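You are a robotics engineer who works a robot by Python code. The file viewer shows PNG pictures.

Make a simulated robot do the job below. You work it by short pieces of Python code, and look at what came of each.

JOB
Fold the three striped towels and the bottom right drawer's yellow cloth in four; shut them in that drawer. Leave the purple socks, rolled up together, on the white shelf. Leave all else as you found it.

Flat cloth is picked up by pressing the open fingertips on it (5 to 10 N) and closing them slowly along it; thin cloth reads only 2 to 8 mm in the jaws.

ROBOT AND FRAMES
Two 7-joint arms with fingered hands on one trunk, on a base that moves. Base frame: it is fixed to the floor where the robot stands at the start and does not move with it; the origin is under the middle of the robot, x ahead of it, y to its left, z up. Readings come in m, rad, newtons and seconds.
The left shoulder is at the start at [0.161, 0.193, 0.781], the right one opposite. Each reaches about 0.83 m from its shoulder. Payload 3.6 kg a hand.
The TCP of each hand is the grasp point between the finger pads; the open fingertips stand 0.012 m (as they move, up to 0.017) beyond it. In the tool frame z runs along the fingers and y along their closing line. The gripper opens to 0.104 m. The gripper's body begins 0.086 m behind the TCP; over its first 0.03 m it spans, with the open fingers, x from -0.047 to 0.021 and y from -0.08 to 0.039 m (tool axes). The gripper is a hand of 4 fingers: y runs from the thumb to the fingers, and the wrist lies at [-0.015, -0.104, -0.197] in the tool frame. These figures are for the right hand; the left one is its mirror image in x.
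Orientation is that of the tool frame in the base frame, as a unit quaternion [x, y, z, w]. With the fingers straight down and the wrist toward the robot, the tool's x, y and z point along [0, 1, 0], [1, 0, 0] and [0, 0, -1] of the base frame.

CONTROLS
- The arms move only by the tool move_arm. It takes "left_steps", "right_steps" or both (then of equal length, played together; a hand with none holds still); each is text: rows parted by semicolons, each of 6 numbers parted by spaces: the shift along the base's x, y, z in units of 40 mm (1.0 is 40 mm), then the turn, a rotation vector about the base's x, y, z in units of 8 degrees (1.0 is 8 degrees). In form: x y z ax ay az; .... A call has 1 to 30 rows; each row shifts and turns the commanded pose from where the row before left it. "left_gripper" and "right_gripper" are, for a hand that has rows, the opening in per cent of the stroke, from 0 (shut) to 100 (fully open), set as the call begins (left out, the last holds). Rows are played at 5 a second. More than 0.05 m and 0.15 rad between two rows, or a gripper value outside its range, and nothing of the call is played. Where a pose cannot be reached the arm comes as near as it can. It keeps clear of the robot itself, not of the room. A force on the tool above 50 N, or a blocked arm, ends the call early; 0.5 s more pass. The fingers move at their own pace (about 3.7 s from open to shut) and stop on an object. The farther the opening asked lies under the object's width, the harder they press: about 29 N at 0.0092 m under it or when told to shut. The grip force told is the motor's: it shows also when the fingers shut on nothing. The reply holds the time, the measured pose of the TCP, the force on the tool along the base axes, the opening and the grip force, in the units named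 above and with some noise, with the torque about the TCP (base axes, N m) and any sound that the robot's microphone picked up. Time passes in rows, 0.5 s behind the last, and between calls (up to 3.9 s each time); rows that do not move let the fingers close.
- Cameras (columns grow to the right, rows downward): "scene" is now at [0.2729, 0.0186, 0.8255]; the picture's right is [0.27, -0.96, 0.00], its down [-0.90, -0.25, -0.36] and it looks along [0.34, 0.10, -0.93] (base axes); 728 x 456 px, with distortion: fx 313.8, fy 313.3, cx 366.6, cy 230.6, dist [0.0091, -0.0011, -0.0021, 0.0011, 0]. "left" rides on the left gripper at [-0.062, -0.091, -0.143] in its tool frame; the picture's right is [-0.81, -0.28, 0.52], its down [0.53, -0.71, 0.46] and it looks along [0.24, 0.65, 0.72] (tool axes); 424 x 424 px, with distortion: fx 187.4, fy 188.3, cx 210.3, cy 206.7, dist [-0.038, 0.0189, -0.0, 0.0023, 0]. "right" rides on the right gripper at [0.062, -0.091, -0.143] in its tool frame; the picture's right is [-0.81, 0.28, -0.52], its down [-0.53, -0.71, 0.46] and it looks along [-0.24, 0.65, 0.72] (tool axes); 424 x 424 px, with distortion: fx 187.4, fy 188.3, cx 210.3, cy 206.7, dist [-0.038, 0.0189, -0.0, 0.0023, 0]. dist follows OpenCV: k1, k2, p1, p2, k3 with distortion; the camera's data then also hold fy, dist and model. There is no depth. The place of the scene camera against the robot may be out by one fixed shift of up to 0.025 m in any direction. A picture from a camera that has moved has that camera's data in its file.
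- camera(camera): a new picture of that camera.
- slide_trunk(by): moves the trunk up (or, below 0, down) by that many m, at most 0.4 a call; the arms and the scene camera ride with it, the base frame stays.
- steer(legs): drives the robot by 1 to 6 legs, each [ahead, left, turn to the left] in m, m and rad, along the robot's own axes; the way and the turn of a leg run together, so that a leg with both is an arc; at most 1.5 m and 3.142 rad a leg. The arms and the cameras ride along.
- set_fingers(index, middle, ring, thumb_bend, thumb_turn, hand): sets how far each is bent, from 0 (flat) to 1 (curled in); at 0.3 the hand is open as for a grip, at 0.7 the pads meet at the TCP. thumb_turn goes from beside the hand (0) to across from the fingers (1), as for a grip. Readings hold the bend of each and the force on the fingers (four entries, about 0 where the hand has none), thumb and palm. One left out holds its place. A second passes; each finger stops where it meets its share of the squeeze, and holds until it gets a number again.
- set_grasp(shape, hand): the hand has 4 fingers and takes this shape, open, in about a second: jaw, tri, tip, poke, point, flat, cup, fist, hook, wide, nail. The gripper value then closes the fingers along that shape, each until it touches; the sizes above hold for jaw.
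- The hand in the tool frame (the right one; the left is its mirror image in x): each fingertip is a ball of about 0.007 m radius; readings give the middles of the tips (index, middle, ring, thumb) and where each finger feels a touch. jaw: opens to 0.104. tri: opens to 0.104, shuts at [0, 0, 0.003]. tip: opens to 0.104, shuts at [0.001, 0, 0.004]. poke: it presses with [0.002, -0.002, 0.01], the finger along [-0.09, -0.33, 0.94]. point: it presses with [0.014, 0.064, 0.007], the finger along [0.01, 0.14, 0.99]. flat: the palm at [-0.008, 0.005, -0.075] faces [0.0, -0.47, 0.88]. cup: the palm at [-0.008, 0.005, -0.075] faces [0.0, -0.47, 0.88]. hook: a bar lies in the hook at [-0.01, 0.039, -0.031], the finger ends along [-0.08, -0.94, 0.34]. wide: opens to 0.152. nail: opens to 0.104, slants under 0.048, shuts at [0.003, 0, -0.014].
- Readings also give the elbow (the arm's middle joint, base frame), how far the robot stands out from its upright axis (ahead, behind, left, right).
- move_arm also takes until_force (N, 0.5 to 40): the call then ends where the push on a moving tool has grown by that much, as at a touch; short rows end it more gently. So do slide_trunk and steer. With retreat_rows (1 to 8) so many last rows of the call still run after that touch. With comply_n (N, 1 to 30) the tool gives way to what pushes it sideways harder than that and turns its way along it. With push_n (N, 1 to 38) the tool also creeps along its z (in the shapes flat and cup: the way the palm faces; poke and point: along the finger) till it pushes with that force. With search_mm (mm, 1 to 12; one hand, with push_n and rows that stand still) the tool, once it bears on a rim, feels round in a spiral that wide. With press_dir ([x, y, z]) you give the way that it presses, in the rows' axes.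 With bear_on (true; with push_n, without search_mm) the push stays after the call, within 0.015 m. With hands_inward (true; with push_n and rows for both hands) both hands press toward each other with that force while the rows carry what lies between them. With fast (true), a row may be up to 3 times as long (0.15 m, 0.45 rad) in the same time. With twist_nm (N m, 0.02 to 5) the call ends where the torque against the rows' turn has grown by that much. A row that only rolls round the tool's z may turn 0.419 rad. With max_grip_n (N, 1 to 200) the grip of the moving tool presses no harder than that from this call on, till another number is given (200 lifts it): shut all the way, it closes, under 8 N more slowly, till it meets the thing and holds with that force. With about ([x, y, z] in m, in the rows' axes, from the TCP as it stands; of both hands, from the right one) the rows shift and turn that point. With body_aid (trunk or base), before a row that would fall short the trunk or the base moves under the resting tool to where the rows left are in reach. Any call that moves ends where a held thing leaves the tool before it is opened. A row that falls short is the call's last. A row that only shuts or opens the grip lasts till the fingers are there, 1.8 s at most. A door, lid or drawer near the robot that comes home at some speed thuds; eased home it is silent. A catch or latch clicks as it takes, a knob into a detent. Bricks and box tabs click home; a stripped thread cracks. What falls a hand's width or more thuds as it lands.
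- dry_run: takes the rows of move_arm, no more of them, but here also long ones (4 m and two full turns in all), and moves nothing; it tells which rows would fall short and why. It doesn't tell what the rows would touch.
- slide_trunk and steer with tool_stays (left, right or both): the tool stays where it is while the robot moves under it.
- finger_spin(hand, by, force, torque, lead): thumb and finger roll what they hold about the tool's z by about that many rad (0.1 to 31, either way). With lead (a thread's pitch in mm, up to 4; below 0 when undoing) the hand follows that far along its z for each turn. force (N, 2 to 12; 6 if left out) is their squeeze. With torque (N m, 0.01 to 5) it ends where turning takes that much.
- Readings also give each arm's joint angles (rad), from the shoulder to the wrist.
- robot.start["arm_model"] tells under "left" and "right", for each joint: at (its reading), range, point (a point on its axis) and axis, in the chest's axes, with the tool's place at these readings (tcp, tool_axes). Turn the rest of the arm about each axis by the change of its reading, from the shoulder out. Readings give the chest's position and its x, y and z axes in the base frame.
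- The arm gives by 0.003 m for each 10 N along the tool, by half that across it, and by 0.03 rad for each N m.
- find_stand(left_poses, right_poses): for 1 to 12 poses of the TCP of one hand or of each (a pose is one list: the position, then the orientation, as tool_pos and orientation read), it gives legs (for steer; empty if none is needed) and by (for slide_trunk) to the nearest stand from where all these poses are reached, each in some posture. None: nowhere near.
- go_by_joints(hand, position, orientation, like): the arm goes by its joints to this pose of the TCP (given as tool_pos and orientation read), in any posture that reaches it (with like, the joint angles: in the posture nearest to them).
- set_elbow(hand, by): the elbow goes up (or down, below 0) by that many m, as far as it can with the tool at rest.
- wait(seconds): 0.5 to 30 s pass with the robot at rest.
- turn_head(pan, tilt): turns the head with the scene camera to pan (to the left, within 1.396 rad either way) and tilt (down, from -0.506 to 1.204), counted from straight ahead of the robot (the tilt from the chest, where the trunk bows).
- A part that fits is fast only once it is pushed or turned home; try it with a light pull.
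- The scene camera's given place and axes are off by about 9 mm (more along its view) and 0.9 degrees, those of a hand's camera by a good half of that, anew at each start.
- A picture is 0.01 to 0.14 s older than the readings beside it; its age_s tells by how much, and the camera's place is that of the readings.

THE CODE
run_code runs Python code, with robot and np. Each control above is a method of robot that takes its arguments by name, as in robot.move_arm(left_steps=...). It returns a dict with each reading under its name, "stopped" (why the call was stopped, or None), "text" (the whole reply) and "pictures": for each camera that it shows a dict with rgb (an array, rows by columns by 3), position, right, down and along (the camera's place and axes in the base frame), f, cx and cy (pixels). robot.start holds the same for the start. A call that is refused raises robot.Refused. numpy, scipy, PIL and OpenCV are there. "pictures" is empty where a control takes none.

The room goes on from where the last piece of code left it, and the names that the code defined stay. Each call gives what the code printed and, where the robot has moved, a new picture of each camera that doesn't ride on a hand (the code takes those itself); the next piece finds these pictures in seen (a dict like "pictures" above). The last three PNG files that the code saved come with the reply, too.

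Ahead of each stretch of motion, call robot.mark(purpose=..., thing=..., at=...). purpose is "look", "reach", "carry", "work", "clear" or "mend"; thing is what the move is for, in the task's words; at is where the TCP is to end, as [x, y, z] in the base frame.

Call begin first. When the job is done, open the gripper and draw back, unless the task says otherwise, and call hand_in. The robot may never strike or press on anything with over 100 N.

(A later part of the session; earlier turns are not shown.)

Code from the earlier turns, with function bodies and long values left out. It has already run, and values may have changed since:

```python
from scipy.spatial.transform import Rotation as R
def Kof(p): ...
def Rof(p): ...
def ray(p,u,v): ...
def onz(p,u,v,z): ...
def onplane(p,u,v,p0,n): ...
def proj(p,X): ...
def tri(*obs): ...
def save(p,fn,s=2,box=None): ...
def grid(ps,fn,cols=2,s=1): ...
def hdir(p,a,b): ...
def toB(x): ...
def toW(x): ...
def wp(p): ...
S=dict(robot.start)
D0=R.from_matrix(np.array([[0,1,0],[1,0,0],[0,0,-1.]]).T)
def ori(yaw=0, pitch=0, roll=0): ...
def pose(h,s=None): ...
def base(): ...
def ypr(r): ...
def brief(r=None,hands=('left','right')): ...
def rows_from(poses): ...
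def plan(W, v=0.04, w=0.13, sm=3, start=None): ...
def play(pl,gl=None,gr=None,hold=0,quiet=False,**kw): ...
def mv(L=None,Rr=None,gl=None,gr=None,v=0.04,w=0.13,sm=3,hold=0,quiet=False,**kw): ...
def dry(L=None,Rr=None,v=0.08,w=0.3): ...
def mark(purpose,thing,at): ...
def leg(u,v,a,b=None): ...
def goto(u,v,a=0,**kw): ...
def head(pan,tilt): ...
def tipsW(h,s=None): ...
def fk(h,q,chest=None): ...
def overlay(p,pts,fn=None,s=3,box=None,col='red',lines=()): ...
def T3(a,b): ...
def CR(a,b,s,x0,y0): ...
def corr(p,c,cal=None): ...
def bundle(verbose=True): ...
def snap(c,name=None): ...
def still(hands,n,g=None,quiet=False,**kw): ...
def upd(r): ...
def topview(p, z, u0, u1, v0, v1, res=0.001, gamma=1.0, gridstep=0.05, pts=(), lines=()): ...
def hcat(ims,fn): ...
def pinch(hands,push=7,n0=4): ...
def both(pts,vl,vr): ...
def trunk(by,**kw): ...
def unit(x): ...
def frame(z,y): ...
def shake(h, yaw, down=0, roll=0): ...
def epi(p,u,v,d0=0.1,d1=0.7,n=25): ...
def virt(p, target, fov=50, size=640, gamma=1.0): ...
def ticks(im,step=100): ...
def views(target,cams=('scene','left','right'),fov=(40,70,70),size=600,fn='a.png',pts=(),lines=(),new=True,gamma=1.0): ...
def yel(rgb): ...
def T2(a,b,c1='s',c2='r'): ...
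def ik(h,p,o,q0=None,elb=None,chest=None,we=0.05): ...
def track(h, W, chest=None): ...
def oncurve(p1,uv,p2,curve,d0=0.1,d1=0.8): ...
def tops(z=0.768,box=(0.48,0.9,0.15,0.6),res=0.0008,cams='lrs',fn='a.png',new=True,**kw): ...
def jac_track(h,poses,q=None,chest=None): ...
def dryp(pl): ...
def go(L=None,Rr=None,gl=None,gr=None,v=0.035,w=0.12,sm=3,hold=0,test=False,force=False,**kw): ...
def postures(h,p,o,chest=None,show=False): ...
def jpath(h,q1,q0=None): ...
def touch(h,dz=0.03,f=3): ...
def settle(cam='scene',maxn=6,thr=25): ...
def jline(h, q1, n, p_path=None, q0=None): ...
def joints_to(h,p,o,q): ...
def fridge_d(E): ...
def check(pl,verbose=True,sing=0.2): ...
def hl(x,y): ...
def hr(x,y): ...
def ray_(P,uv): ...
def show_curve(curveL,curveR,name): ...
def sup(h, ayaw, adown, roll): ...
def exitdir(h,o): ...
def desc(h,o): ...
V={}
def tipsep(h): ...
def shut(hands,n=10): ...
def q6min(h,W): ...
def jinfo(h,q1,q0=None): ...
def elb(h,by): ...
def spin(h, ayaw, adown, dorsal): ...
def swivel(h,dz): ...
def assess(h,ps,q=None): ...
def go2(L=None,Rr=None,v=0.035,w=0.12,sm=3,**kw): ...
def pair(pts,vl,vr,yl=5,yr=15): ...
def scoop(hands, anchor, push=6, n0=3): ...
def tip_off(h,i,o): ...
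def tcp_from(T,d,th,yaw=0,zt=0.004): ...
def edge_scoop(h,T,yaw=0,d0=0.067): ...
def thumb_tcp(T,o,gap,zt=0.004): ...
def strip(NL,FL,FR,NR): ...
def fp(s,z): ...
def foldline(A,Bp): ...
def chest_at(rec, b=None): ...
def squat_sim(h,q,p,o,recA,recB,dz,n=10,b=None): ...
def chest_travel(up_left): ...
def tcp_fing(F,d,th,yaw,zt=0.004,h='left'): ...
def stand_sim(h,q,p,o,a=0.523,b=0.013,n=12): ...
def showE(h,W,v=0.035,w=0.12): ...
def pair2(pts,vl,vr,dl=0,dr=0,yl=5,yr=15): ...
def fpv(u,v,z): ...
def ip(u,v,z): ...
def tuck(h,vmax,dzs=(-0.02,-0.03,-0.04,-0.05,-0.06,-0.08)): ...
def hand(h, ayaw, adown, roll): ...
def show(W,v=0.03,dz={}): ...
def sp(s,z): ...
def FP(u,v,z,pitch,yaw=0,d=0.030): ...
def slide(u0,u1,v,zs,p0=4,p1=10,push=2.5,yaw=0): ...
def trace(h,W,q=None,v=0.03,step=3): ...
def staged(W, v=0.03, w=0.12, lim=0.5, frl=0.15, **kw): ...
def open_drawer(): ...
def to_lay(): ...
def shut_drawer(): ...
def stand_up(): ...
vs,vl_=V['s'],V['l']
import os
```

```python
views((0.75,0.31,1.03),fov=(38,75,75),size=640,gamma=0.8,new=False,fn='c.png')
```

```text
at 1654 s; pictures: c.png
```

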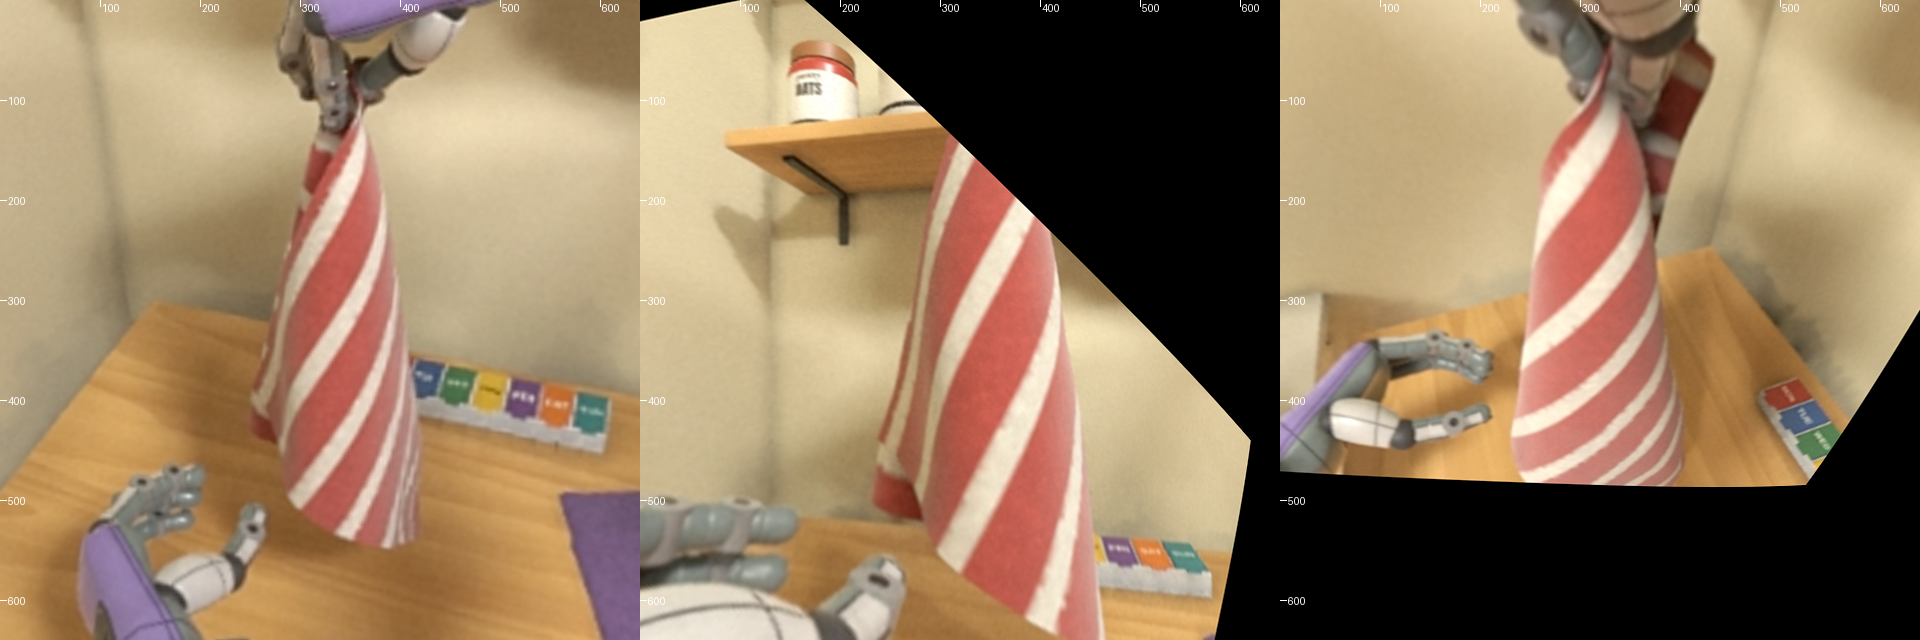

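```python
print(S['right_joint angles'])
for yaw in (112,95,80,60,40):
  for pit,rl in [(10,-45),(10,-60),(25,-50),(0,-60)]:
    plx=plan({'right':[((0.78,0.30,1.175),ori(yaw,pit,rl))]},0.03,0.12,3); a=assess('right',plx['right'])
    print(yaw,pit,rl,{k:np.round(x,2).tolist() for k,x in a.items() if k!='vmax'})
```

```text
[1.607, 0.068, -1.082, 0.93, 1.792, -1.14, -1.485]
112 10 -45 {'fr': 0.18, 'q6': 0.96, 'err': 0.0, 'q': [1.52, 0.14, -1.06, 1.07, 1.73, -0.96, -1.62], 'e': [0.51, -0.05, 1.24]}
112 10 -60 {'fr': 0.15, 'q6': 0.75, 'err': 0.0, 'q': [1.4, 0.23, -1.04, 1.28, 1.64, -0.75, -1.73], 'e': [0.5, -0.08, 1.2]}
112 25 -50 {'fr': 0.19, 'q6': 1.1, 'err': 0.0, 'q': [1.45, 0.07, -0.87, 0.84, 1.96, -1.13, -2.06], 'e': [0.51, -0.03, 1.22]}
112 0 -60 {'fr': 0.14, 'q6': 0.65, 'err': 0.0, 'q': [1.49, 0.26, -1.2, 1.41, 1.32, -0.65, -1.31], 'e': [0.5, -0.09, 1.23]}
95 10 -45 {'fr': 0.15, 'q6': 0.74, 'err': 0.0, 'q': [1.57, 0.22, -1.23, 1.32, 1.36, -0.74, -0.99], 'e': [0.51, -0.08, 1.25]}
95 10 -60 {'fr': 0.14, 'q6': 0.59, 'err': 0.0, 'q': [1.47, 0.28, -1.24, 1.49, 1.01, -0.59, -0.89], 'e': [0.5, -0.09, 1.22]}
95 25 -50 {'fr': 0.15, 'q6': 0.73, 'err': 0.0, 'q': [1.39, 0.22, -1.02, 1.26, 1.68, -0.73, -1.55], 'e': [0.5, -0.08, 1.2]}
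95 0 -60 {'fr': 0.15, 'q6': 0.71, 'err': 0.0, 'q': [1.54, 0.23, -1.32, 1.53, 0.72, -0.74, -0.56], 'e': [0.51, -0.08, 1.24]}
80 10 -45 {'fr': 0.16, 'q6': 0.76, 'err': 0.0, 'q': [1.62, 0.2, -1.34, 1.43, 0.92, -0.78, -0.39], 'e': [0.51, -0.07, 1.26]}
80 10 -60 {'fr': 0.15, 'q6': 0.7, 'err': 0.0, 'q': [1.49, 0.21, -1.29, 1.56, 0.51, -0.79, -0.34], 'e': [0.51, -0.07, 1.22]}
80 25 -50 {'fr': 0.13, 'q6': 0.55, 'err': 0.0, 'q': [1.45, 0.28, -1.2, 1.46, 1.1, -0.55, -0.79], 'e': [0.5, -0.1, 1.22]}
80 0 -60 {'fr': 0.16, 'q6': 0.79, 'err': 0.0, 'q': [1.59, 0.14, -1.4, 1.53, 0.45, -0.97, -0.17], 'e': [0.51, -0.05, 1.25]}
60 10 -45 {'fr': 0.16, 'q6': 0.81, 'err': 0.0, 'q': [1.66, 0.09, -1.41, 1.43, 0.58, -1.05, 0.12], 'e': [0.52, -0.03, 1.27]}
60 10 -60 {'fr': 0.16, 'q6': 0.78, 'err': 0.0, 'q': [1.57, 0.06, -1.42, 1.5, 0.26, -1.13, 0.08], 'e': [0.51, -0.02, 1.25]}
60 25 -50 {'fr': 0.14, 'q6': 0.69, 'err': 0.0, 'q': [1.44, 0.2, -1.24, 1.57, 0.4, -0.83, -0.07], 'e': [0.5, -0.07, 1.21]}
60 0 -60 {'fr': 0.16, 'q6': 0.83, 'err': 0.0, 'q': [1.68, -0.05, -1.52, 1.37, 0.36, -1.27, 0.15], 'e': [0.51, 0.01, 1.28]}
40 10 -45 {'fr': 0.16, 'q6': 0.83, 'err': 0.0, 'q': [1.72, -0.1, -1.48, 1.26, 0.47, -1.33, 0.4], 'e': [0.51, 0.02, 1.29]}
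40 10 -60 {'fr': 0.16, 'q6': 0.82, 'err': 0.0, 'q': [1.67, -0.16, -1.53, 1.26, 0.25, -1.41, 0.32], 'e': [0.51, 0.04, 1.27]}
40 25 -50 {'fr': 0.15, 'q6': 0.75, 'err': 0.0, 'q': [1.5, 0.04, -1.34, 1.5, 0.14, -1.19, 0.29], 'e': [0.51, -0.02, 1.23]}
40 0 -60 {'fr': 0.17, 'q6': 0.86, 'err': 0.0, 'q': [1.75, -0.31, -1.61, 1.01, 0.42, -1.47, 0.32], 'e': [0.49, 0.09, 1.3]}
at 1654 s; pictures: none, as the robot has not moved
```

```python
mark('work','red striped towel: turn its hem toward the left hand',(0.78,0.30,1.175))
go(Rr=[((0.78,0.30,1.178),ori(92,10,-66))],w=0.06,v=0.008)
print('leant' in S['text'],tipsep('right'))
settle(maxn=4,thr=150)
views((0.745,0.31,1.02),fov=(36,72,72),size=640,gamma=0.8,fn='c.png')
```

```text
r q [ 1.4   0.27 -1.2   1.56  0.73 -0.6  -0.77] |q6|>0.60 m j2 0.48 elb [ 0.5  -0.09  1.2 ] fr 0.14 
t 1657.1 stopped None base [ 0.1866  0.1574 -0.004 ] chest [0.1853 0.1579 1.3025] trunk [-0.52, 0.016]
  right [0.7797 0.3002 1.1779] ypr [ 92.3   9.8 -66.1] F [-2.  -0.4  1.4] gap 0.0 grip 28.9 ff [0.1, 0.1, 0.0, 0.0, 0.0, 0.0] elb [ 0.5  -0.09  1.2 ]
False [0.0056 0.0067 0.0016]
moving px 1268
moving px 523
moving px 325
moving px 127
at 1660 s; pictures: scene, c.png
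```

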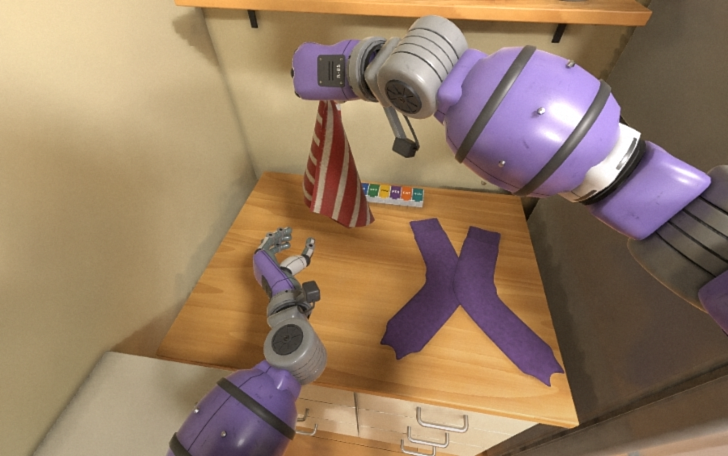

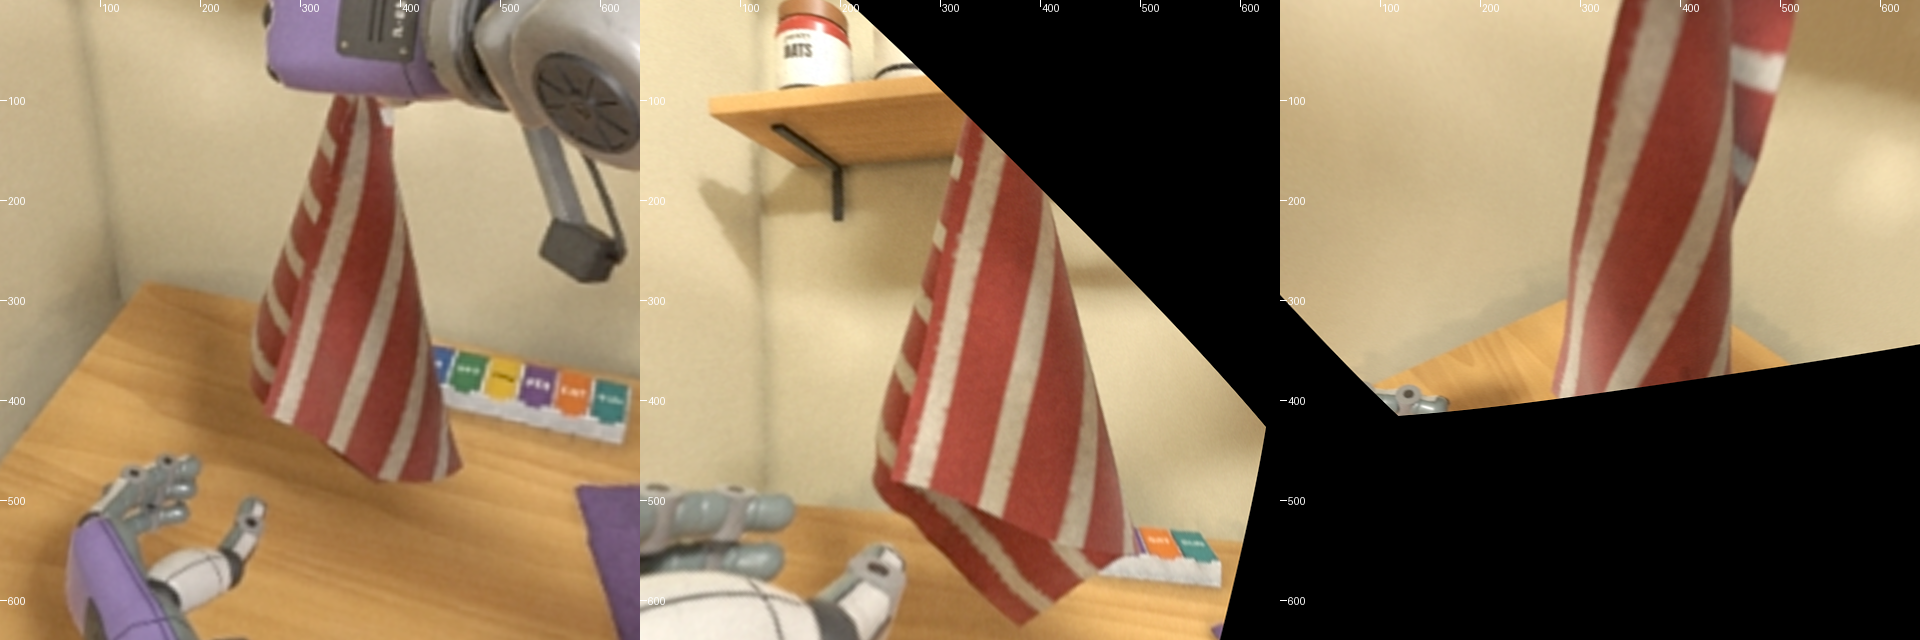

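```python
vs,vl_=V['s'],V['l']
for n_,a,b in [('corner',(266,414),(252,481)),('A',(282,422),(275,485)),('B',(337,448),(348,508)),('C',(388,481),(432,545)),('lobe',(250,375),(235,470))]:
    X,e=tri((vs,*a),(vl_,*b)); print(n_,X.round(3),e)
edgeS=[(266,414),(280,360),(297,295),(318,225),(335,160),(348,100)]
for px in [(258,440),(268,380),(284,300),(305,220)]: print(px,[(x.round(3).tolist(),d) for x,d in oncurve(vl_,px,vs,edgeS)[:1]])
for yw in (-20,-35,-50,-65):
    plx=plan({'left':[((0.72,0.335,0.96),shake('left',yw,16,4))]},0.03,0.12,3); a=assess('left',plx['left'])
    print(yw,{k:np.round(x,2).tolist() for k,x in a.items()})
```

```text
corner [0.741 0.346 0.933] [0.0001, 0.0001]
A [0.737 0.333 0.934] [0.0006, 0.0006]
B [0.731 0.293 0.928] [0.0001, 0.0001]
C [0.72  0.255 0.92 ] [0.0013, 0.0013]
lobe [0.789 0.376 0.919] [0.0013, 0.0013]
(258, 440) [([0.724, 0.337, 0.961], np.float64(0.1))]
(268, 380) [([0.709, 0.327, 0.994], np.float64(0.2))]
(284, 300) [([0.701, 0.317, 1.03], np.float64(0.2))]
(305, 220) [([0.719, 0.312, 1.067], np.float64(0.2))]
-20 {'vmax': 0.41, 'fr': 0.51, 'q6': 0.74, 'err': 0.0, 'q': [0.18, 0.21, -0.35, 1.76, -0.98, -0.74, 2.55], 'e': [0.23, 0.41, 0.99]}
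-35 {'vmax': 0.48, 'fr': 0.52, 'q6': 0.52, 'err': 0.0, 'q': [0.2, 0.45, -0.4, 1.77, -0.75, -0.52, 2.54], 'e': [0.23, 0.48, 1.01]}
-50 {'vmax': 0.53, 'fr': 0.52, 'q6': 0.25, 'err': 0.0, 'q': [0.28, 0.65, -0.48, 1.7, -0.62, -0.25, 2.62], 'e': [0.25, 0.53, 1.05]}
-65 {'vmax': 0.55, 'fr': 0.52, 'q6': 0.04, 'err': 0.0, 'q': [0.4, 0.75, -0.55, 1.54, -0.63, 0.1, 2.72], 'e': [0.28, 0.55, 1.07]}
at 1660 s; pictures: none, as the robot has not moved
```

```python
def ori2(yaw,tilt,roll): return R.from_euler('z',yaw,degrees=True)*R.from_euler('y',-tilt,degrees=True)*R.from_euler('x',roll,degrees=True)*D0
print(np.degrees((ori2(101,4,-66)*pose('right')[1].inv()).magnitude()))
for yaw in (115,130,145):
  for t,rl in [(4,-75),(20,-66),(20,-80)]:
    plx=plan({'right':[((0.775,0.295,1.185),ori2(yaw,t,rl))]},0.03,0.12,3); a=assess('right',plx['right'])
    print(yaw,t,rl,{k:np.round(x,2).tolist() for k,x in a.items() if k!='vmax'})
```

```text
0.4445496201775871
115 4 -75 {'fr': 0.1, 'q6': 0.15, 'err': 0.0, 'q': [1.6, 0.4, -1.52, 1.52, 1.35, -0.15, -1.28], 'e': [0.5, -0.13, 1.25]}
115 20 -66 {'fr': 0.11, 'q6': 0.23, 'err': 0.0, 'q': [1.4, 0.36, -1.22, 1.43, 1.88, -0.33, -1.7], 'e': [0.49, -0.12, 1.2]}
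115 20 -80 {'fr': 0.1, 'q6': 0.01, 'err': 0.0, 'q': [1.43, 0.4, -1.42, 1.5, 0.99, 0.08, -0.92], 'e': [0.49, -0.13, 1.21]}
130 4 -75 {'fr': 0.11, 'q6': 0.3, 'err': 0.0, 'q': [1.37, 0.3, -1.09, 1.28, 2.08, -0.65, -2.32], 'e': [0.49, -0.1, 1.2]}
130 20 -66 {'fr': 0.11, 'q6': 0.32, 'err': 0.0, 'q': [1.34, 0.23, -0.98, 1.14, 2.18, -0.8, -2.18], 'e': [0.49, -0.08, 1.19]}
130 20 -80 {'fr': 0.11, 'q6': 0.19, 'err': 0.0, 'q': [1.16, 0.22, -0.84, 1.25, 2.16, -0.68, -2.43], 'e': [0.47, -0.08, 1.14]}
145 4 -75 {'fr': 0.11, 'q6': 0.3, 'err': 0.0, 'q': [1.42, 0.15, -0.97, 0.89, 2.25, -1.1, -2.64], 'e': [0.5, -0.06, 1.21]}
145 20 -66 {'fr': 0.12, 'q6': 0.35, 'err': 0.0, 'q': [1.48, 0.03, -0.92, 0.59, 2.32, -1.29, -2.48], 'e': [0.51, -0.02, 1.23]}
145 20 -80 {'fr': 0.11, 'q6': 0.23, 'err': 0.0, 'q': [1.3, 0.1, -0.81, 0.82, 2.35, -1.13, -2.65], 'e': [0.49, -0.04, 1.18]}
at 1660 s; pictures: none, as the robot has not moved
```

```python
Rr_=[((0.778,0.305,1.185),ori2(118,12,-62)),((0.775,0.305,1.185),ori2(136,16,-66))]
L_=[((0.655,0.365,0.95),shake('left',-20,14,5)),((0.66,0.385,0.955),shake('left',-30,14,4))]
show({'left':L_,'right':Rr_})
go(L=L_,Rr=Rr_,w=0.05,v=0.008)
print('leant' in S['text'],tipsep('right'),S['right_joint angles'])
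settle(maxn=4,thr=150)
views((0.745,0.31,1.0),fov=(32,66,72),size=640,gamma=0.8,fn='c.png')
```

```text
left {'vmax': 0.49, 'fr': 0.51, 'q6': 0.52, 'err': 0.0, 'q': [-0.04, 0.49, -0.27, 1.9, -0.95, -0.52, 2.76], 'e': [0.17, 0.49, 1.02]}
right {'vmax': -0.06, 'fr': 0.12, 'q6': 0.39, 'err': 0.0, 'q': [1.39, 0.16, -0.96, 0.98, 2.19, -0.97, -2.3], 'e': [0.5, -0.06, 1.2]}
dist 0.268 0.271
  l q [-0.04  0.5  -0.27  1.9  -0.95 -0.53  2.77] |q6|>0.53 m j7 0.23 elb [0.17 0.49 1.02] vmax 0.49 zmin 0.99 
  r q [ 1.38  0.15 -0.94  0.98  2.16 -0.98 -2.29] |q6|>0.41 m j2 0.55 elb [ 0.5  -0.06  1.2 ] fr 0.12 
t 1664.0 stopped None base [ 0.1866  0.1574 -0.004 ] chest [0.1855 0.1577 1.3023] trunk [-0.52, 0.016]
  left [0.6603 0.3849 0.9549] ypr [ 42.4  17.4 -75.4] F [ 1.2 -1.6 -0.4] gap 0.0296 grip 0.0 ff [0.0, 0.0, 0.0, 0.1, 0.0, 0.0] elb [0.16 0.46 1.01]
  right [0.775  0.3049 1.185 ] ypr [104.2  35.5 -61.3] F [-2.9  1.7  1.9] gap 0.0 grip 29.3 ff [0.0, 0.0, 0.0, 0.1, 0.1, 0.0] elb [ 0.5  -0.06  1.2 ]
False [0.0052 0.0051 0.0012] [1.384, 0.147, -0.93, 0.974, 2.159, -0.984, -2.288]
moving px 631
moving px 378
moving px 958
moving px 942
at 1667 s; pictures: scene, c.png
```

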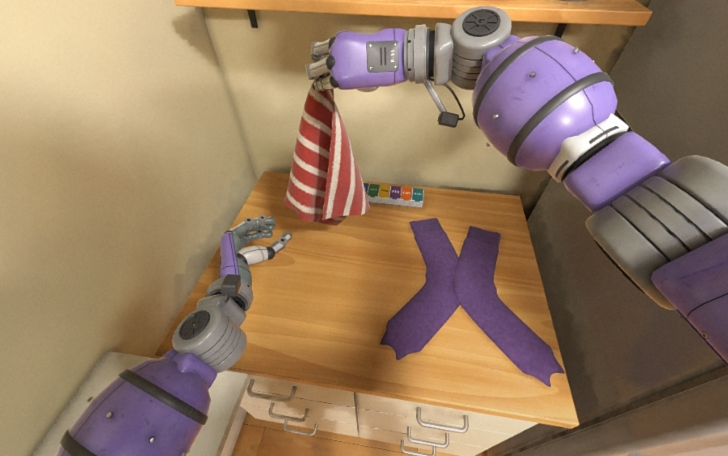

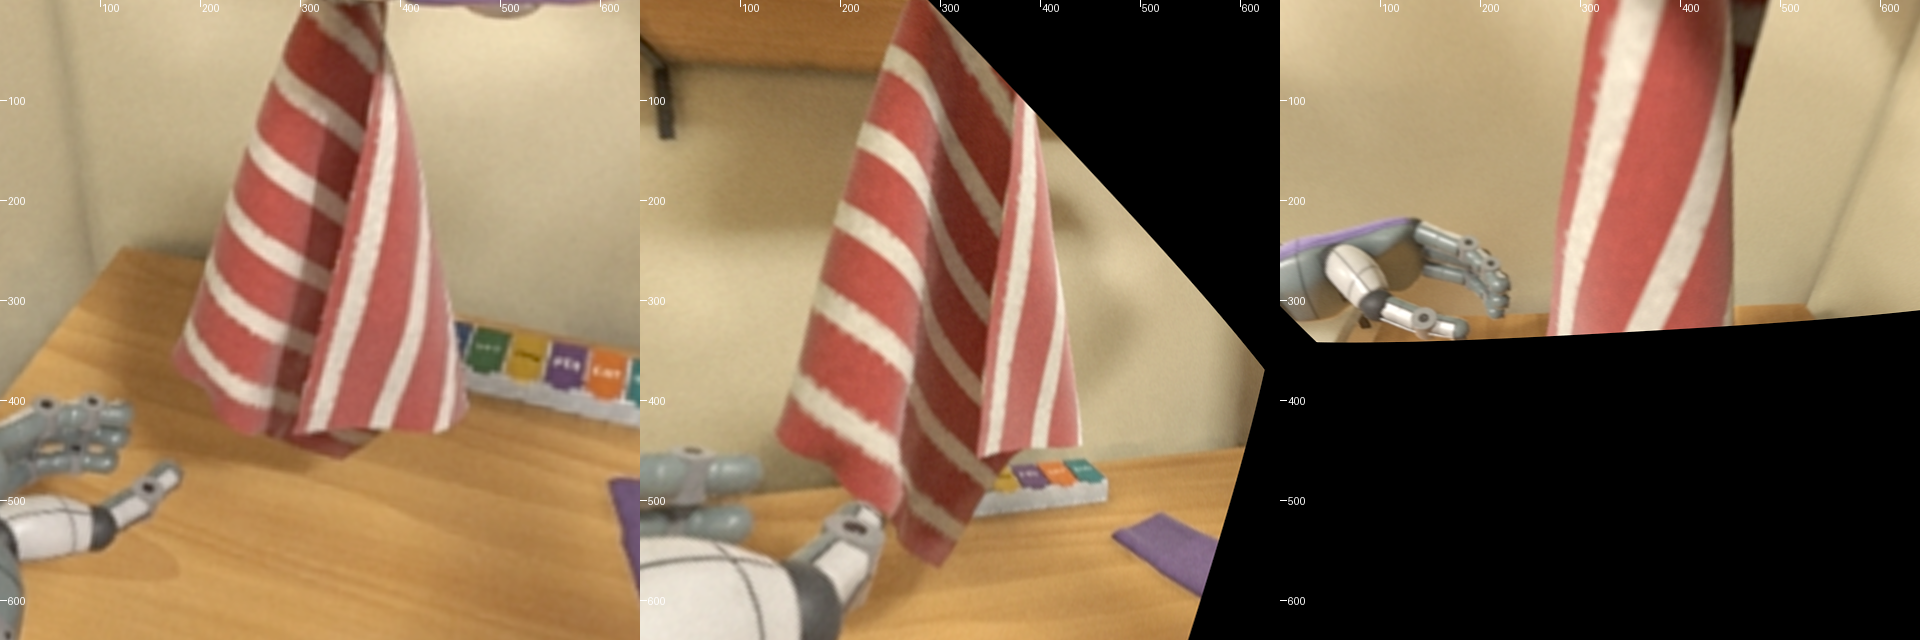

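```python
views((0.735,0.31,0.96),fov=(18,40,60),size=640,gamma=0.8,fn='c.png',new=True)
```

```text
at 1667 s; pictures: c.png
```

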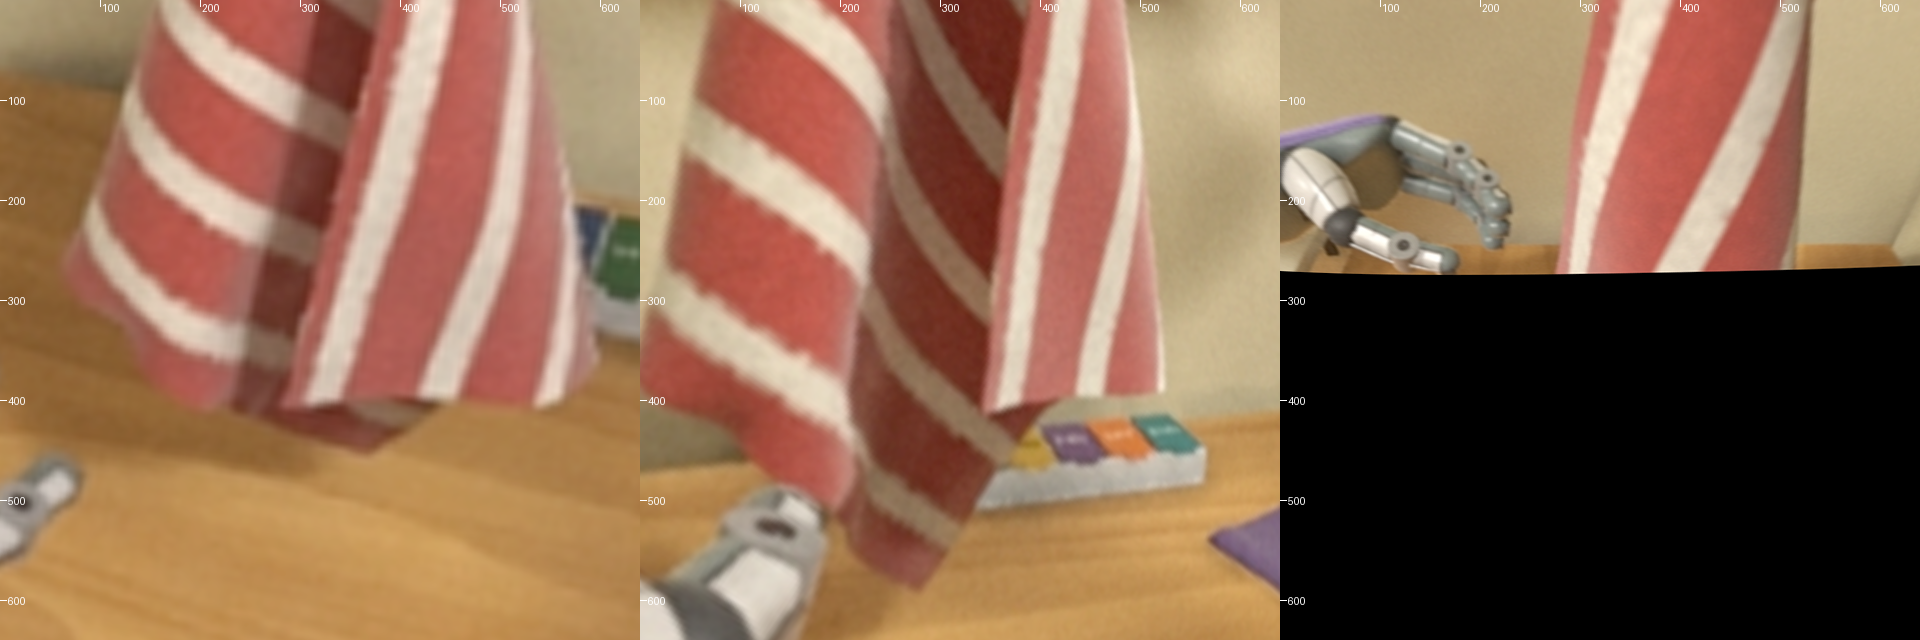

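```python
vs,vl_,vr_=V['s'],V['l'],V['r']
Q={}
for n_,a,b in [('corner',(282,408),(345,413)),('A',(321,405),(372,406)),('B',(440,399),(450,394)),('C',(549,406),(521,391)),('otherlobe',(215,410),(200,505)),('low',(368,456),(277,589))]:
    X,e=tri((vs,*a),(vl_,*b)); Q[n_]=X; print(n_,X.round(3),e)
edgeR=[(277,272),(285,200),(294,120),(305,50),(313,0)]
for px in [(347,380),(351,320),(358,240),(368,150),(380,50)]: print(px,[(x.round(3).tolist(),d) for x,d in oncurve(vl_,px,vr_,edgeR)[:1]])
print(tipsW('left').round(3))
```

```text
corner [0.706 0.311 0.946] [0.002, 0.002]
A [0.714 0.302 0.943] [0.0016, 0.0016]
B [0.738 0.27  0.933] [0.0013, 0.0013]
C [0.755 0.238 0.924] [0.0012, 0.0012]
otherlobe [0.735 0.346 0.906] [0.001, 0.001]
low [0.804 0.313 0.823] [0.0013, 0.0013]
(347, 380) []
(351, 320) []
(358, 240) [([0.715, 0.305, 0.987], np.float64(15.3))]
(368, 150) [([0.719, 0.301, 1.009], np.float64(1.0))]
(380, 50) [([0.722, 0.298, 1.033], np.float64(1.6))]
[[0.676 0.401 0.961]
 [0.674 0.404 0.944]
 [0.667 0.41  0.93 ]
 [0.652 0.364 0.952]]
at 1667 s; pictures: none, as the robot has not moved
```

```python
T=np.array([0.7265,0.2865,0.965]); oL=shake('left',-43,13,4); zt=oL.as_matrix()[:,2]
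mark('reach','red striped towel, second corner',T)
show({'left':[(T-0.075*zt,oL),(T,oL)]})
go(L=[(T-0.075*zt+[-0.002,0,-0.005],oL),(T-0.045*zt,oL)],v=0.012)
print('leant' in S['text'],S['left_joint angles'],tipsW('left').round(3).tolist())
views(T,fov=(20,50,50),size=620,gamma=0.8,pts=[T],fn='c.png')
```

```text
left {'vmax': 0.49, 'fr': 0.58, 'q6': 0.38, 'err': 0.0, 'q': [0.24, 0.39, -0.42, 1.72, -0.74, -0.38, 2.51], 'e': [0.25, 0.46, 1.01]}
  l q [ 0.13  0.5  -0.37  1.85 -0.7  -0.39  2.54] |q6|>0.37 m j7 0.40 elb [0.21 0.49 1.02] vmax 0.50 zmin 1.01 
t 1669.2 stopped None base [ 0.1866  0.1574 -0.004 ] chest [0.1856 0.1578 1.3023] trunk [-0.52, 0.016]
  left [0.6946 0.316  0.9747] ypr [ 30.9  15.4 -76.4] F [ 0.4 -1.9 -0.9] gap 0.0296 grip 0.0 ff [0.0, 0.0, 0.0, 0.0, 0.0, 0.0] elb [0.21 0.49 1.02]
False [0.126, 0.49, -0.36, 1.85, -0.674, -0.38, 2.506] [[0.714, 0.328, 0.981], [0.712, 0.332, 0.964], [0.707, 0.338, 0.949], [0.681, 0.298, 0.972]]
at 1669 s; pictures: scene, c.png
```

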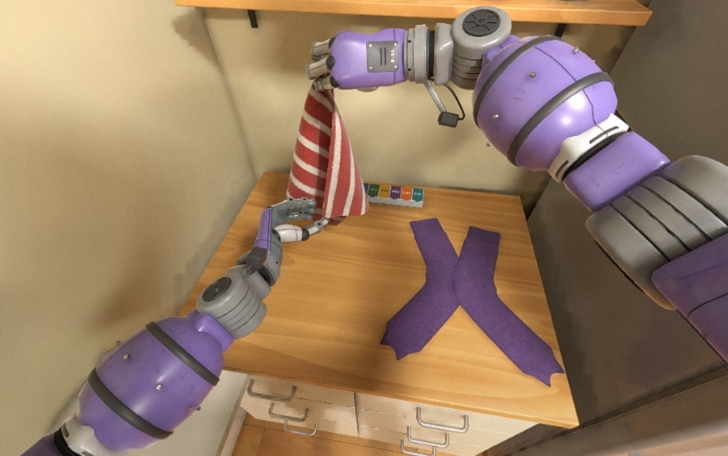

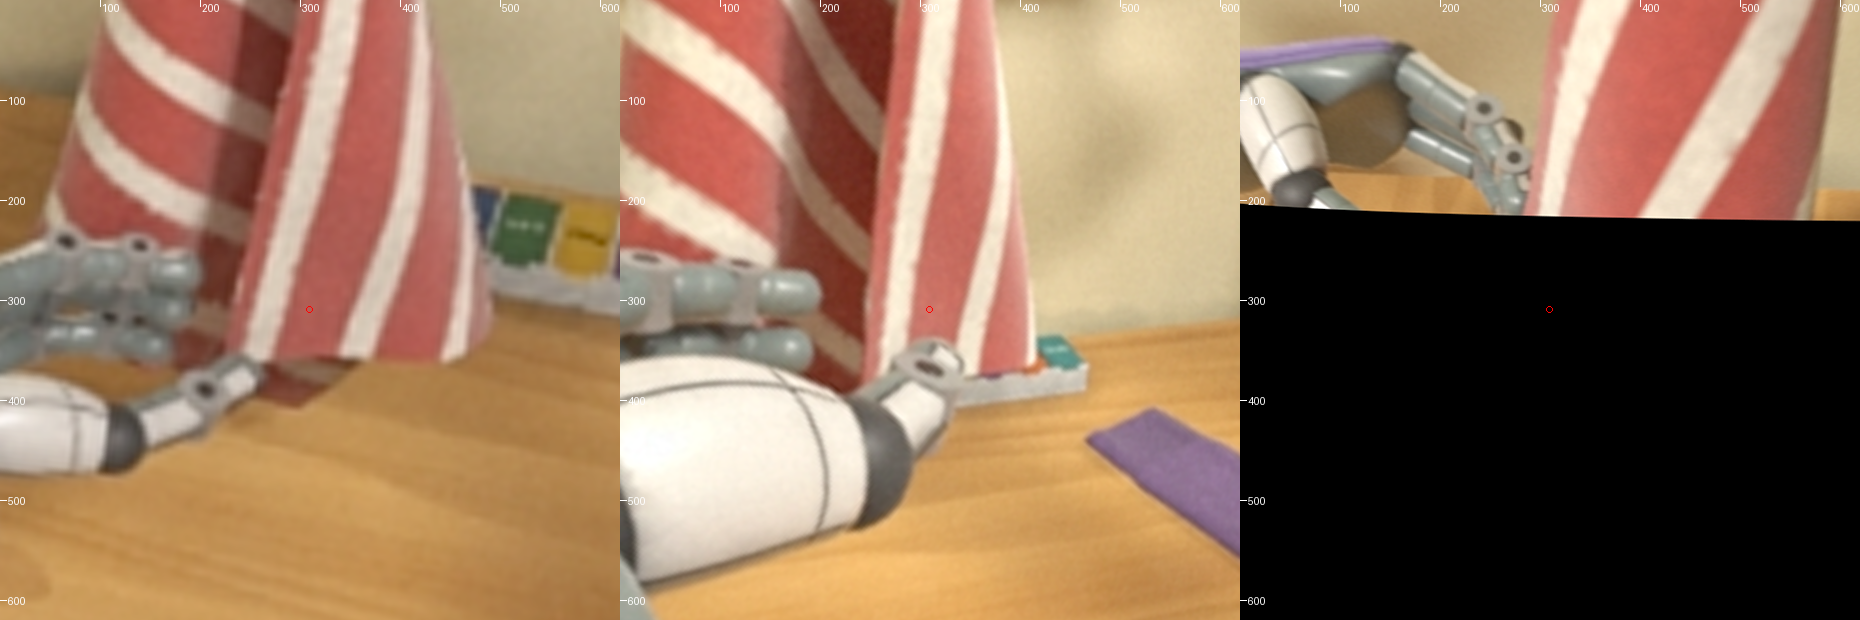

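```python
go(L=[(T-0.02*zt+[0.002,0.002,0.001],oL),(T+[0,0,0.001],oL)],v=0.01)
views(T,fov=(20,50,50),size=620,gamma=0.8,pts=[T],fn='c.png')
```

```text
l q [ 0.24  0.38 -0.41  1.72 -0.72 -0.37  2.48] |q6|>0.37 m j7 0.50 elb [0.25 0.46 1.01] vmax 0.49 zmin 1.01 
t 1670.9 stopped None base [ 0.1866  0.1574 -0.004 ] chest [0.1858 0.1578 1.3021] trunk [-0.52, 0.016]
  left [0.7266 0.2872 0.9665] ypr [ 28.9  17.6 -76.5] F [ 0.4 -1.6 -1. ] gap 0.0296 grip 0.1 ff [0.0, 0.0, 0.0, 0.1, 0.0, 0.0] elb [0.25 0.46 1.01]
at 1672 s; pictures: scene, c.png
```

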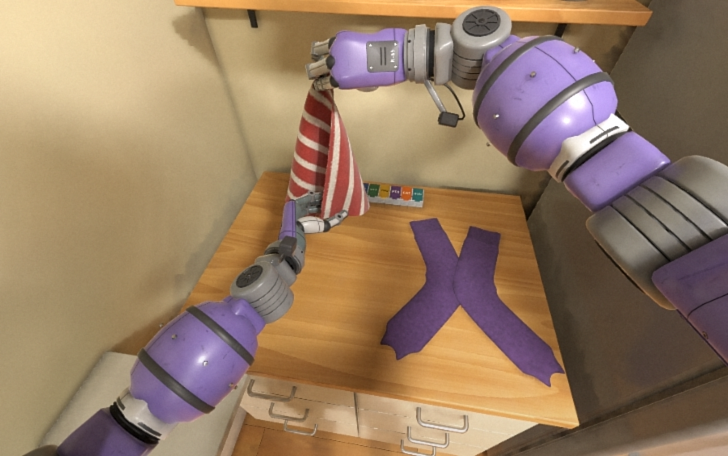

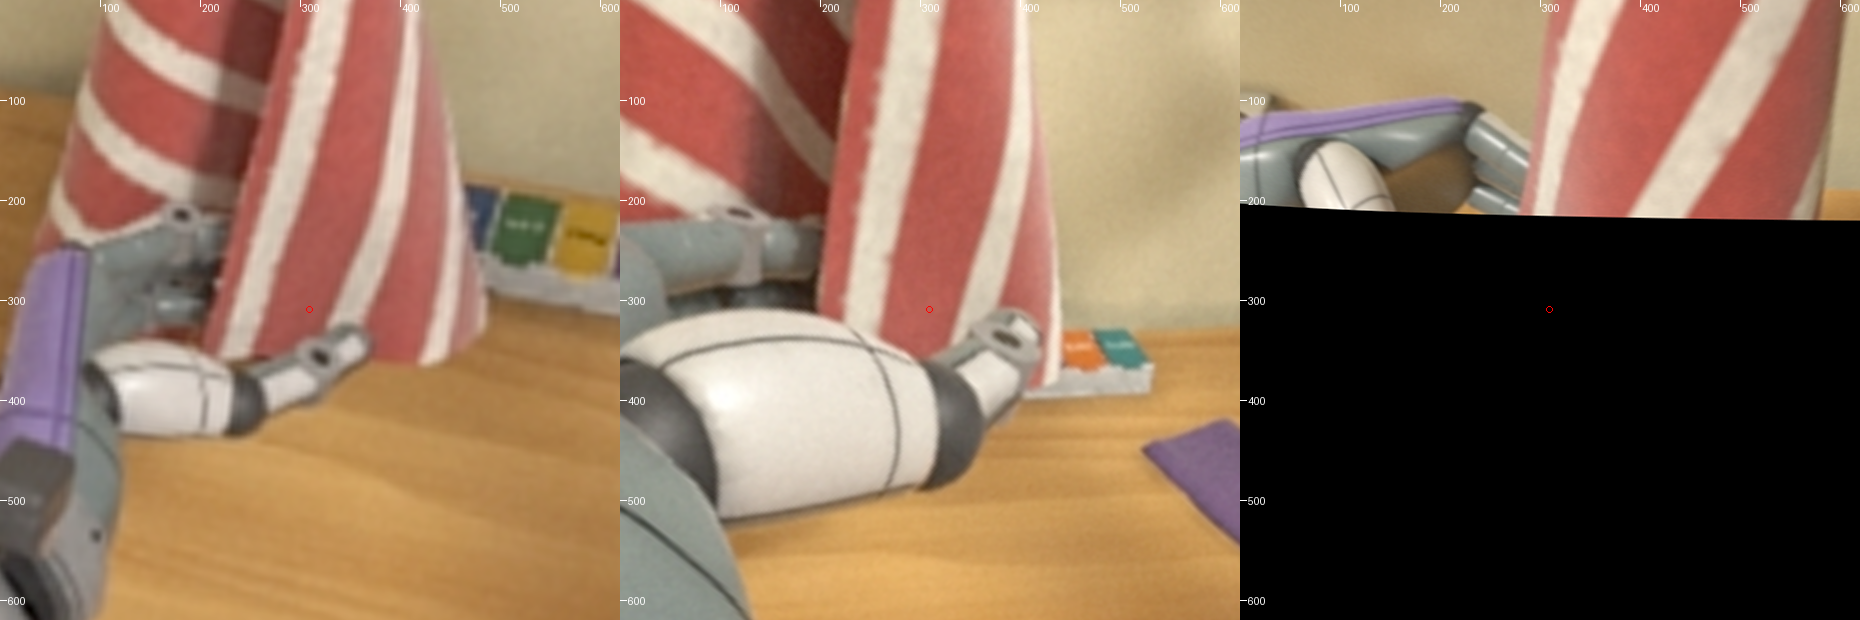

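```python
mark('work','red striped towel: spread it between the hands',(0.665,0.473,1.09))
shut(['left'],7)
print(desc('left',pose('left')[1]))
Rp=[((0.772,0.298,1.178),ori(95,18,-40)),((0.76,0.283,1.165),ori(65,14,-22)),((0.725,0.265,1.135),ori(40,20,-10)),((0.665,0.251,1.09),ori(15,25,0))]
Lp=[((0.712,0.325,0.972),hand('left',-3,16,72)),((0.70,0.38,0.985),hand('left',10,22,52)),((0.675,0.44,1.035),hand('left',9,27,25)),((0.665,0.473,1.09),ori(5,25,0))]
for dz in ({},{'right':-0.03},{'right':-0.05}): pl=show({'left':Lp,'right':Rp},dz=dz)
print([round(float(np.linalg.norm(a[0]-b[0])),3) for a,b in zip(pl['left'],pl['right'])])
```

```text
t 1674.3 stopped None base [ 0.1866  0.1574 -0.004 ] chest [0.1857 0.1578 1.3021] trunk [-0.52, 0.016]
  left [0.7265 0.2875 0.9665] ypr [ 28.9  17.6 -76.5] F [ 0.4 -1.6 -0.6] gap 0.0 grip 29.1 ff [0.0, 0.1, 0.1, 0.0, 0.0, 0.1] elb [0.25 0.46 1.01]
  tipsep left [0.0095 0.0075 0.0065]
[-6.  8. 79.]
left {'vmax': 0.65, 'fr': 0.58, 'q6': 0.39, 'err': 0.0, 'q': [0.69, 1.38, -0.68, 2.24, 0.35, -0.94, 1.23], 'e': [0.26, 0.65, 1.24]}
right {'vmax': -0.06, 'fr': 0.12, 'q6': 0.54, 'err': 0.0, 'q': [1.54, 0.3, -1.59, 1.99, 0.26, -1.45, 1.5], 'e': [0.5, -0.1, 1.23]}
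dist 0.203 0.224
left {'vmax': 0.65, 'fr': 0.58, 'q6': 0.39, 'err': 0.0, 'q': [0.69, 1.38, -0.68, 2.24, 0.35, -0.94, 1.23], 'e': [0.26, 0.65, 1.24]}
right {'vmax': -0.03, 'fr': 0.18, 'q6': 0.99, 'err': 0.0, 'q': [0.89, 0.1, -0.95, 1.99, -0.1, -1.51, 0.78], 'e': [0.42, -0.04, 1.07]}
dist 0.203 0.224
left {'vmax': 0.65, 'fr': 0.58, 'q6': 0.39, 'err': 0.0, 'q': [0.69, 1.38, -0.68, 2.24, 0.35, -0.94, 1.23], 'e': [0.26, 0.65, 1.24]}
right {'vmax': 0.09, 'fr': 0.25, 'q6': 1.31, 'err': 0.0, 'q': [0.47, -0.36, -0.54, 1.99, -0.4, -1.34, 0.14], 'e': [0.31, 0.09, 1.03]}
dist 0.203 0.224
[0.224, 0.224, 0.222, 0.22, 0.218, 0.217, 0.216, 0.214, 0.212, 0.211, 0.211, 0.211, 0.208, 0.205, 0.203, 0.203, 0.204, 0.205, 0.206, 0.212, 0.218, 0.222]
at 1674 s; pictures: scene
```

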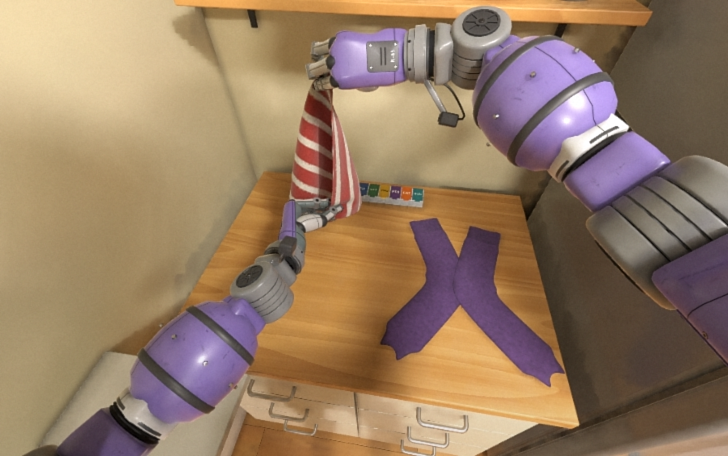

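```python
elb('right',-0.04)
staged({'left':Lp,'right':Rp},lim=0.51)
print('leant' in S['text'],tipsep('left'),tipsep('right'),S['left_joint angles'],S['right_joint angles'])
views((0.67,0.365,0.99),fov=(50,110,110),size=600,fn='a.png',gamma=0.8)
```

```text
right elbow [ 0.488 -0.013  1.166] [1.239, -0.03, -0.461, 0.97, 1.669, -1.218, -2.196] None
  l q [ 0.27  0.55 -0.5   1.82 -0.54 -0.54  2.41] |q6|>0.39 m j7 0.51 elb [0.25 0.5  1.03] vmax 0.50 zmin 1.01 
  r q [ 1.24  0.04 -0.6   1.2   1.41 -1.08 -1.63] |q6|>1.08 m j2 0.38 elb [ 0.49 -0.03  1.16] fr 0.20 
left elbow [0.221 0.419 0.993] [0.15, 0.237, -0.169, 1.824, -0.134, -0.421, 1.679] None
  l q [ 0.19  0.52 -0.18  2.09 -0.12 -0.96  1.44] |q6|>0.47 m j4 0.42 elb [0.23 0.5  1.03] vmax 0.50 zmin 1.00 
  r q [ 1.21  0.03 -0.74  1.54  0.62 -1.26 -0.19] |q6|>1.08 m j2 0.43 elb [ 0.48 -0.02  1.15] fr 0.20 
left elbow [0.226 0.406 0.991] [0.162, 0.173, 0.065, 2.096, -0.028, -0.927, 0.967] None
  l q [ 0.23  0.53  0.06  2.21  0.22 -1.16  0.72] |q6|>1.01 m j4 0.31 elb [0.24 0.51 1.03] vmax 0.51 zmin 1.00 
  r q [ 1.02  0.07 -0.8   1.82  0.24 -1.37  0.35] |q6|>1.26 m j2 0.47 elb [ 0.45 -0.04  1.1 ] fr 0.19 
left elbow [0.253 0.451 1.005] [0.257, 0.309, 0.183, 2.208, 0.206, -1.206, 0.476] None
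  l q [ 0.3   0.47  0.18  2.23  0.33 -1.28  0.34] |q6|>1.25 m j4 0.28 elb [0.26 0.5  1.03] vmax 0.50 zmin 1.02 
  r q [ 0.92  0.09 -0.89  1.95  0.   -1.45  0.64] |q6|>1.40 m j2 0.49 elb [ 0.43 -0.04  1.08] fr 0.19 
left elbow [0.267 0.482 1.021] [0.309, 0.417, 0.199, 2.231, 0.321, -1.299, 0.293] None
  l q [ 0.33  0.49  0.2   2.24  0.39 -1.32  0.22] |q6|>1.31 m j4 0.28 elb [0.27 0.5  1.03] vmax 0.50 zmin 1.03 
  r q [ 0.85  0.07 -0.91  1.99 -0.13 -1.5   0.73] |q6|>1.49 m j2 0.47 elb [ 0.41 -0.03  1.06] fr 0.20 
t 1689.8 stopped None base [ 0.1867  0.1574 -0.004 ] chest [0.1856 0.1578 1.3024] trunk [-0.52, 0.016]
  left [0.665  0.4732 1.0903] ypr [ 5.  24.9 -0.1] F [ 1.7 -0.  -0.4] gap 0.0 grip 29.4 ff [0.1, 0.1, 0.0, 0.0, 0.0, 0.0] elb [0.27 0.5  1.03]
  right [0.6659 0.251  1.0895] ypr [15.1 24.9 -0.3] F [-1.2 -1.6  0.7] gap 0.0 grip 29.2 ff [0.0, 0.0, 0.0, 0.1, 0.0, 0.1] elb [ 0.41 -0.03  1.06]
False [0.0072 0.0045 0.0035] [0.007  0.0047 0.0018] [0.332, 0.496, 0.199, 2.236, 0.393, -1.325, 0.225] [0.848, 0.066, -0.913, 1.986, -0.133, -1.503, 0.726]
at 1691 s; pictures: scene, a.png
```

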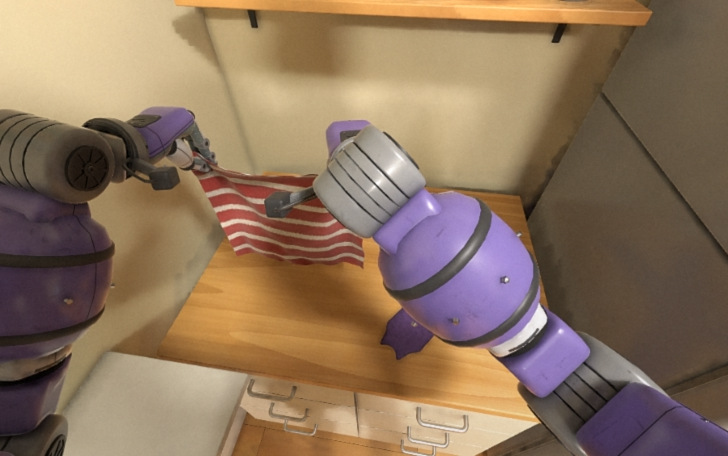

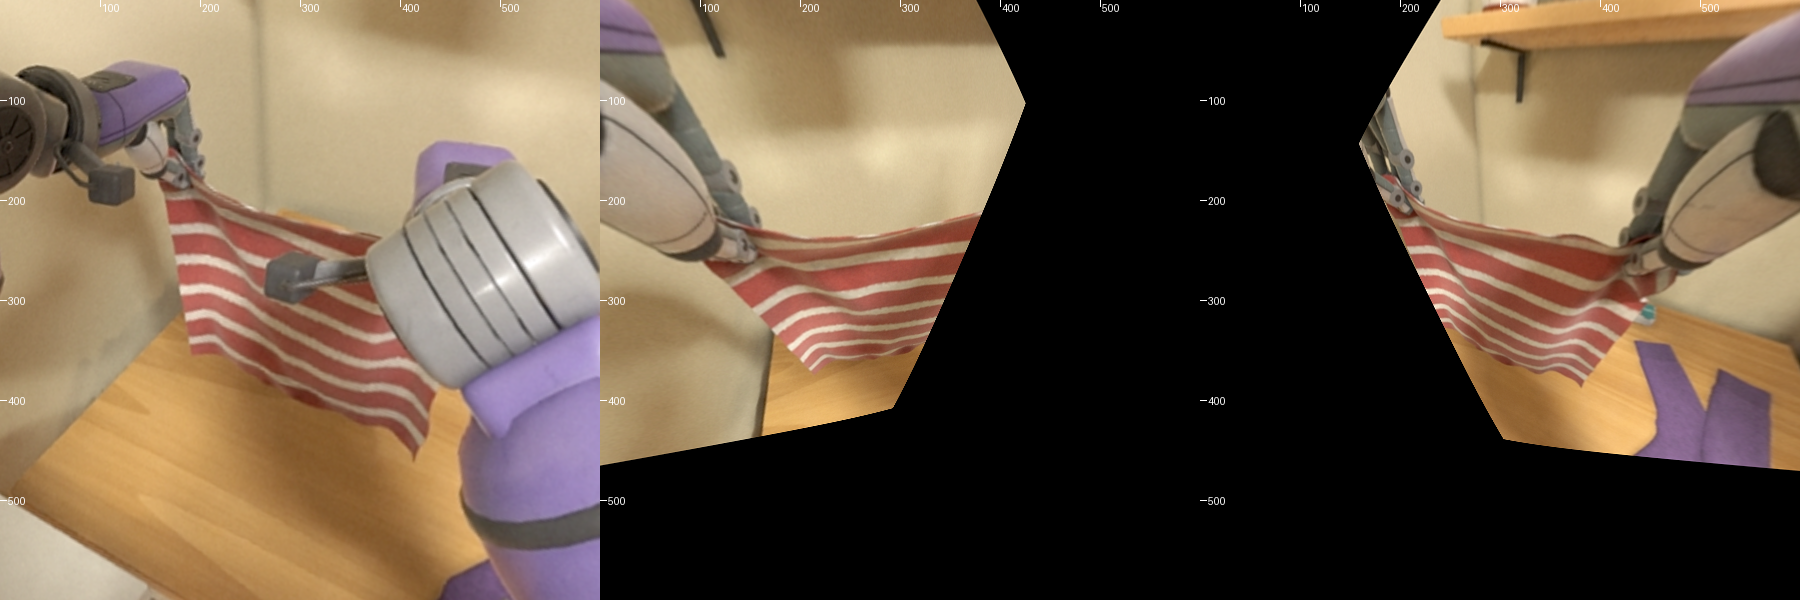

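```python
print('BL',tri((V['s'],191,353),(V['l'],211,372))); print('BR',tri((V['s'],415,461),(V['r'],382,387)))
views((0.68,0.44,1.08),cams=('scene','left'),fov=(22,60),size=640,fn='a.png',gamma=0.8,new=False)
views((0.68,0.28,1.08),cams=('right',),fov=(60,),size=640,fn='b.png',gamma=0.8,new=False)
```

```text
BL (array([0.6805, 0.5149, 0.8256]), [0.0007, 0.0007])
BR (array([0.6857, 0.2289, 0.8226]), [0.0125, 0.0125])
at 1691 s; pictures: a.png, b.png
```

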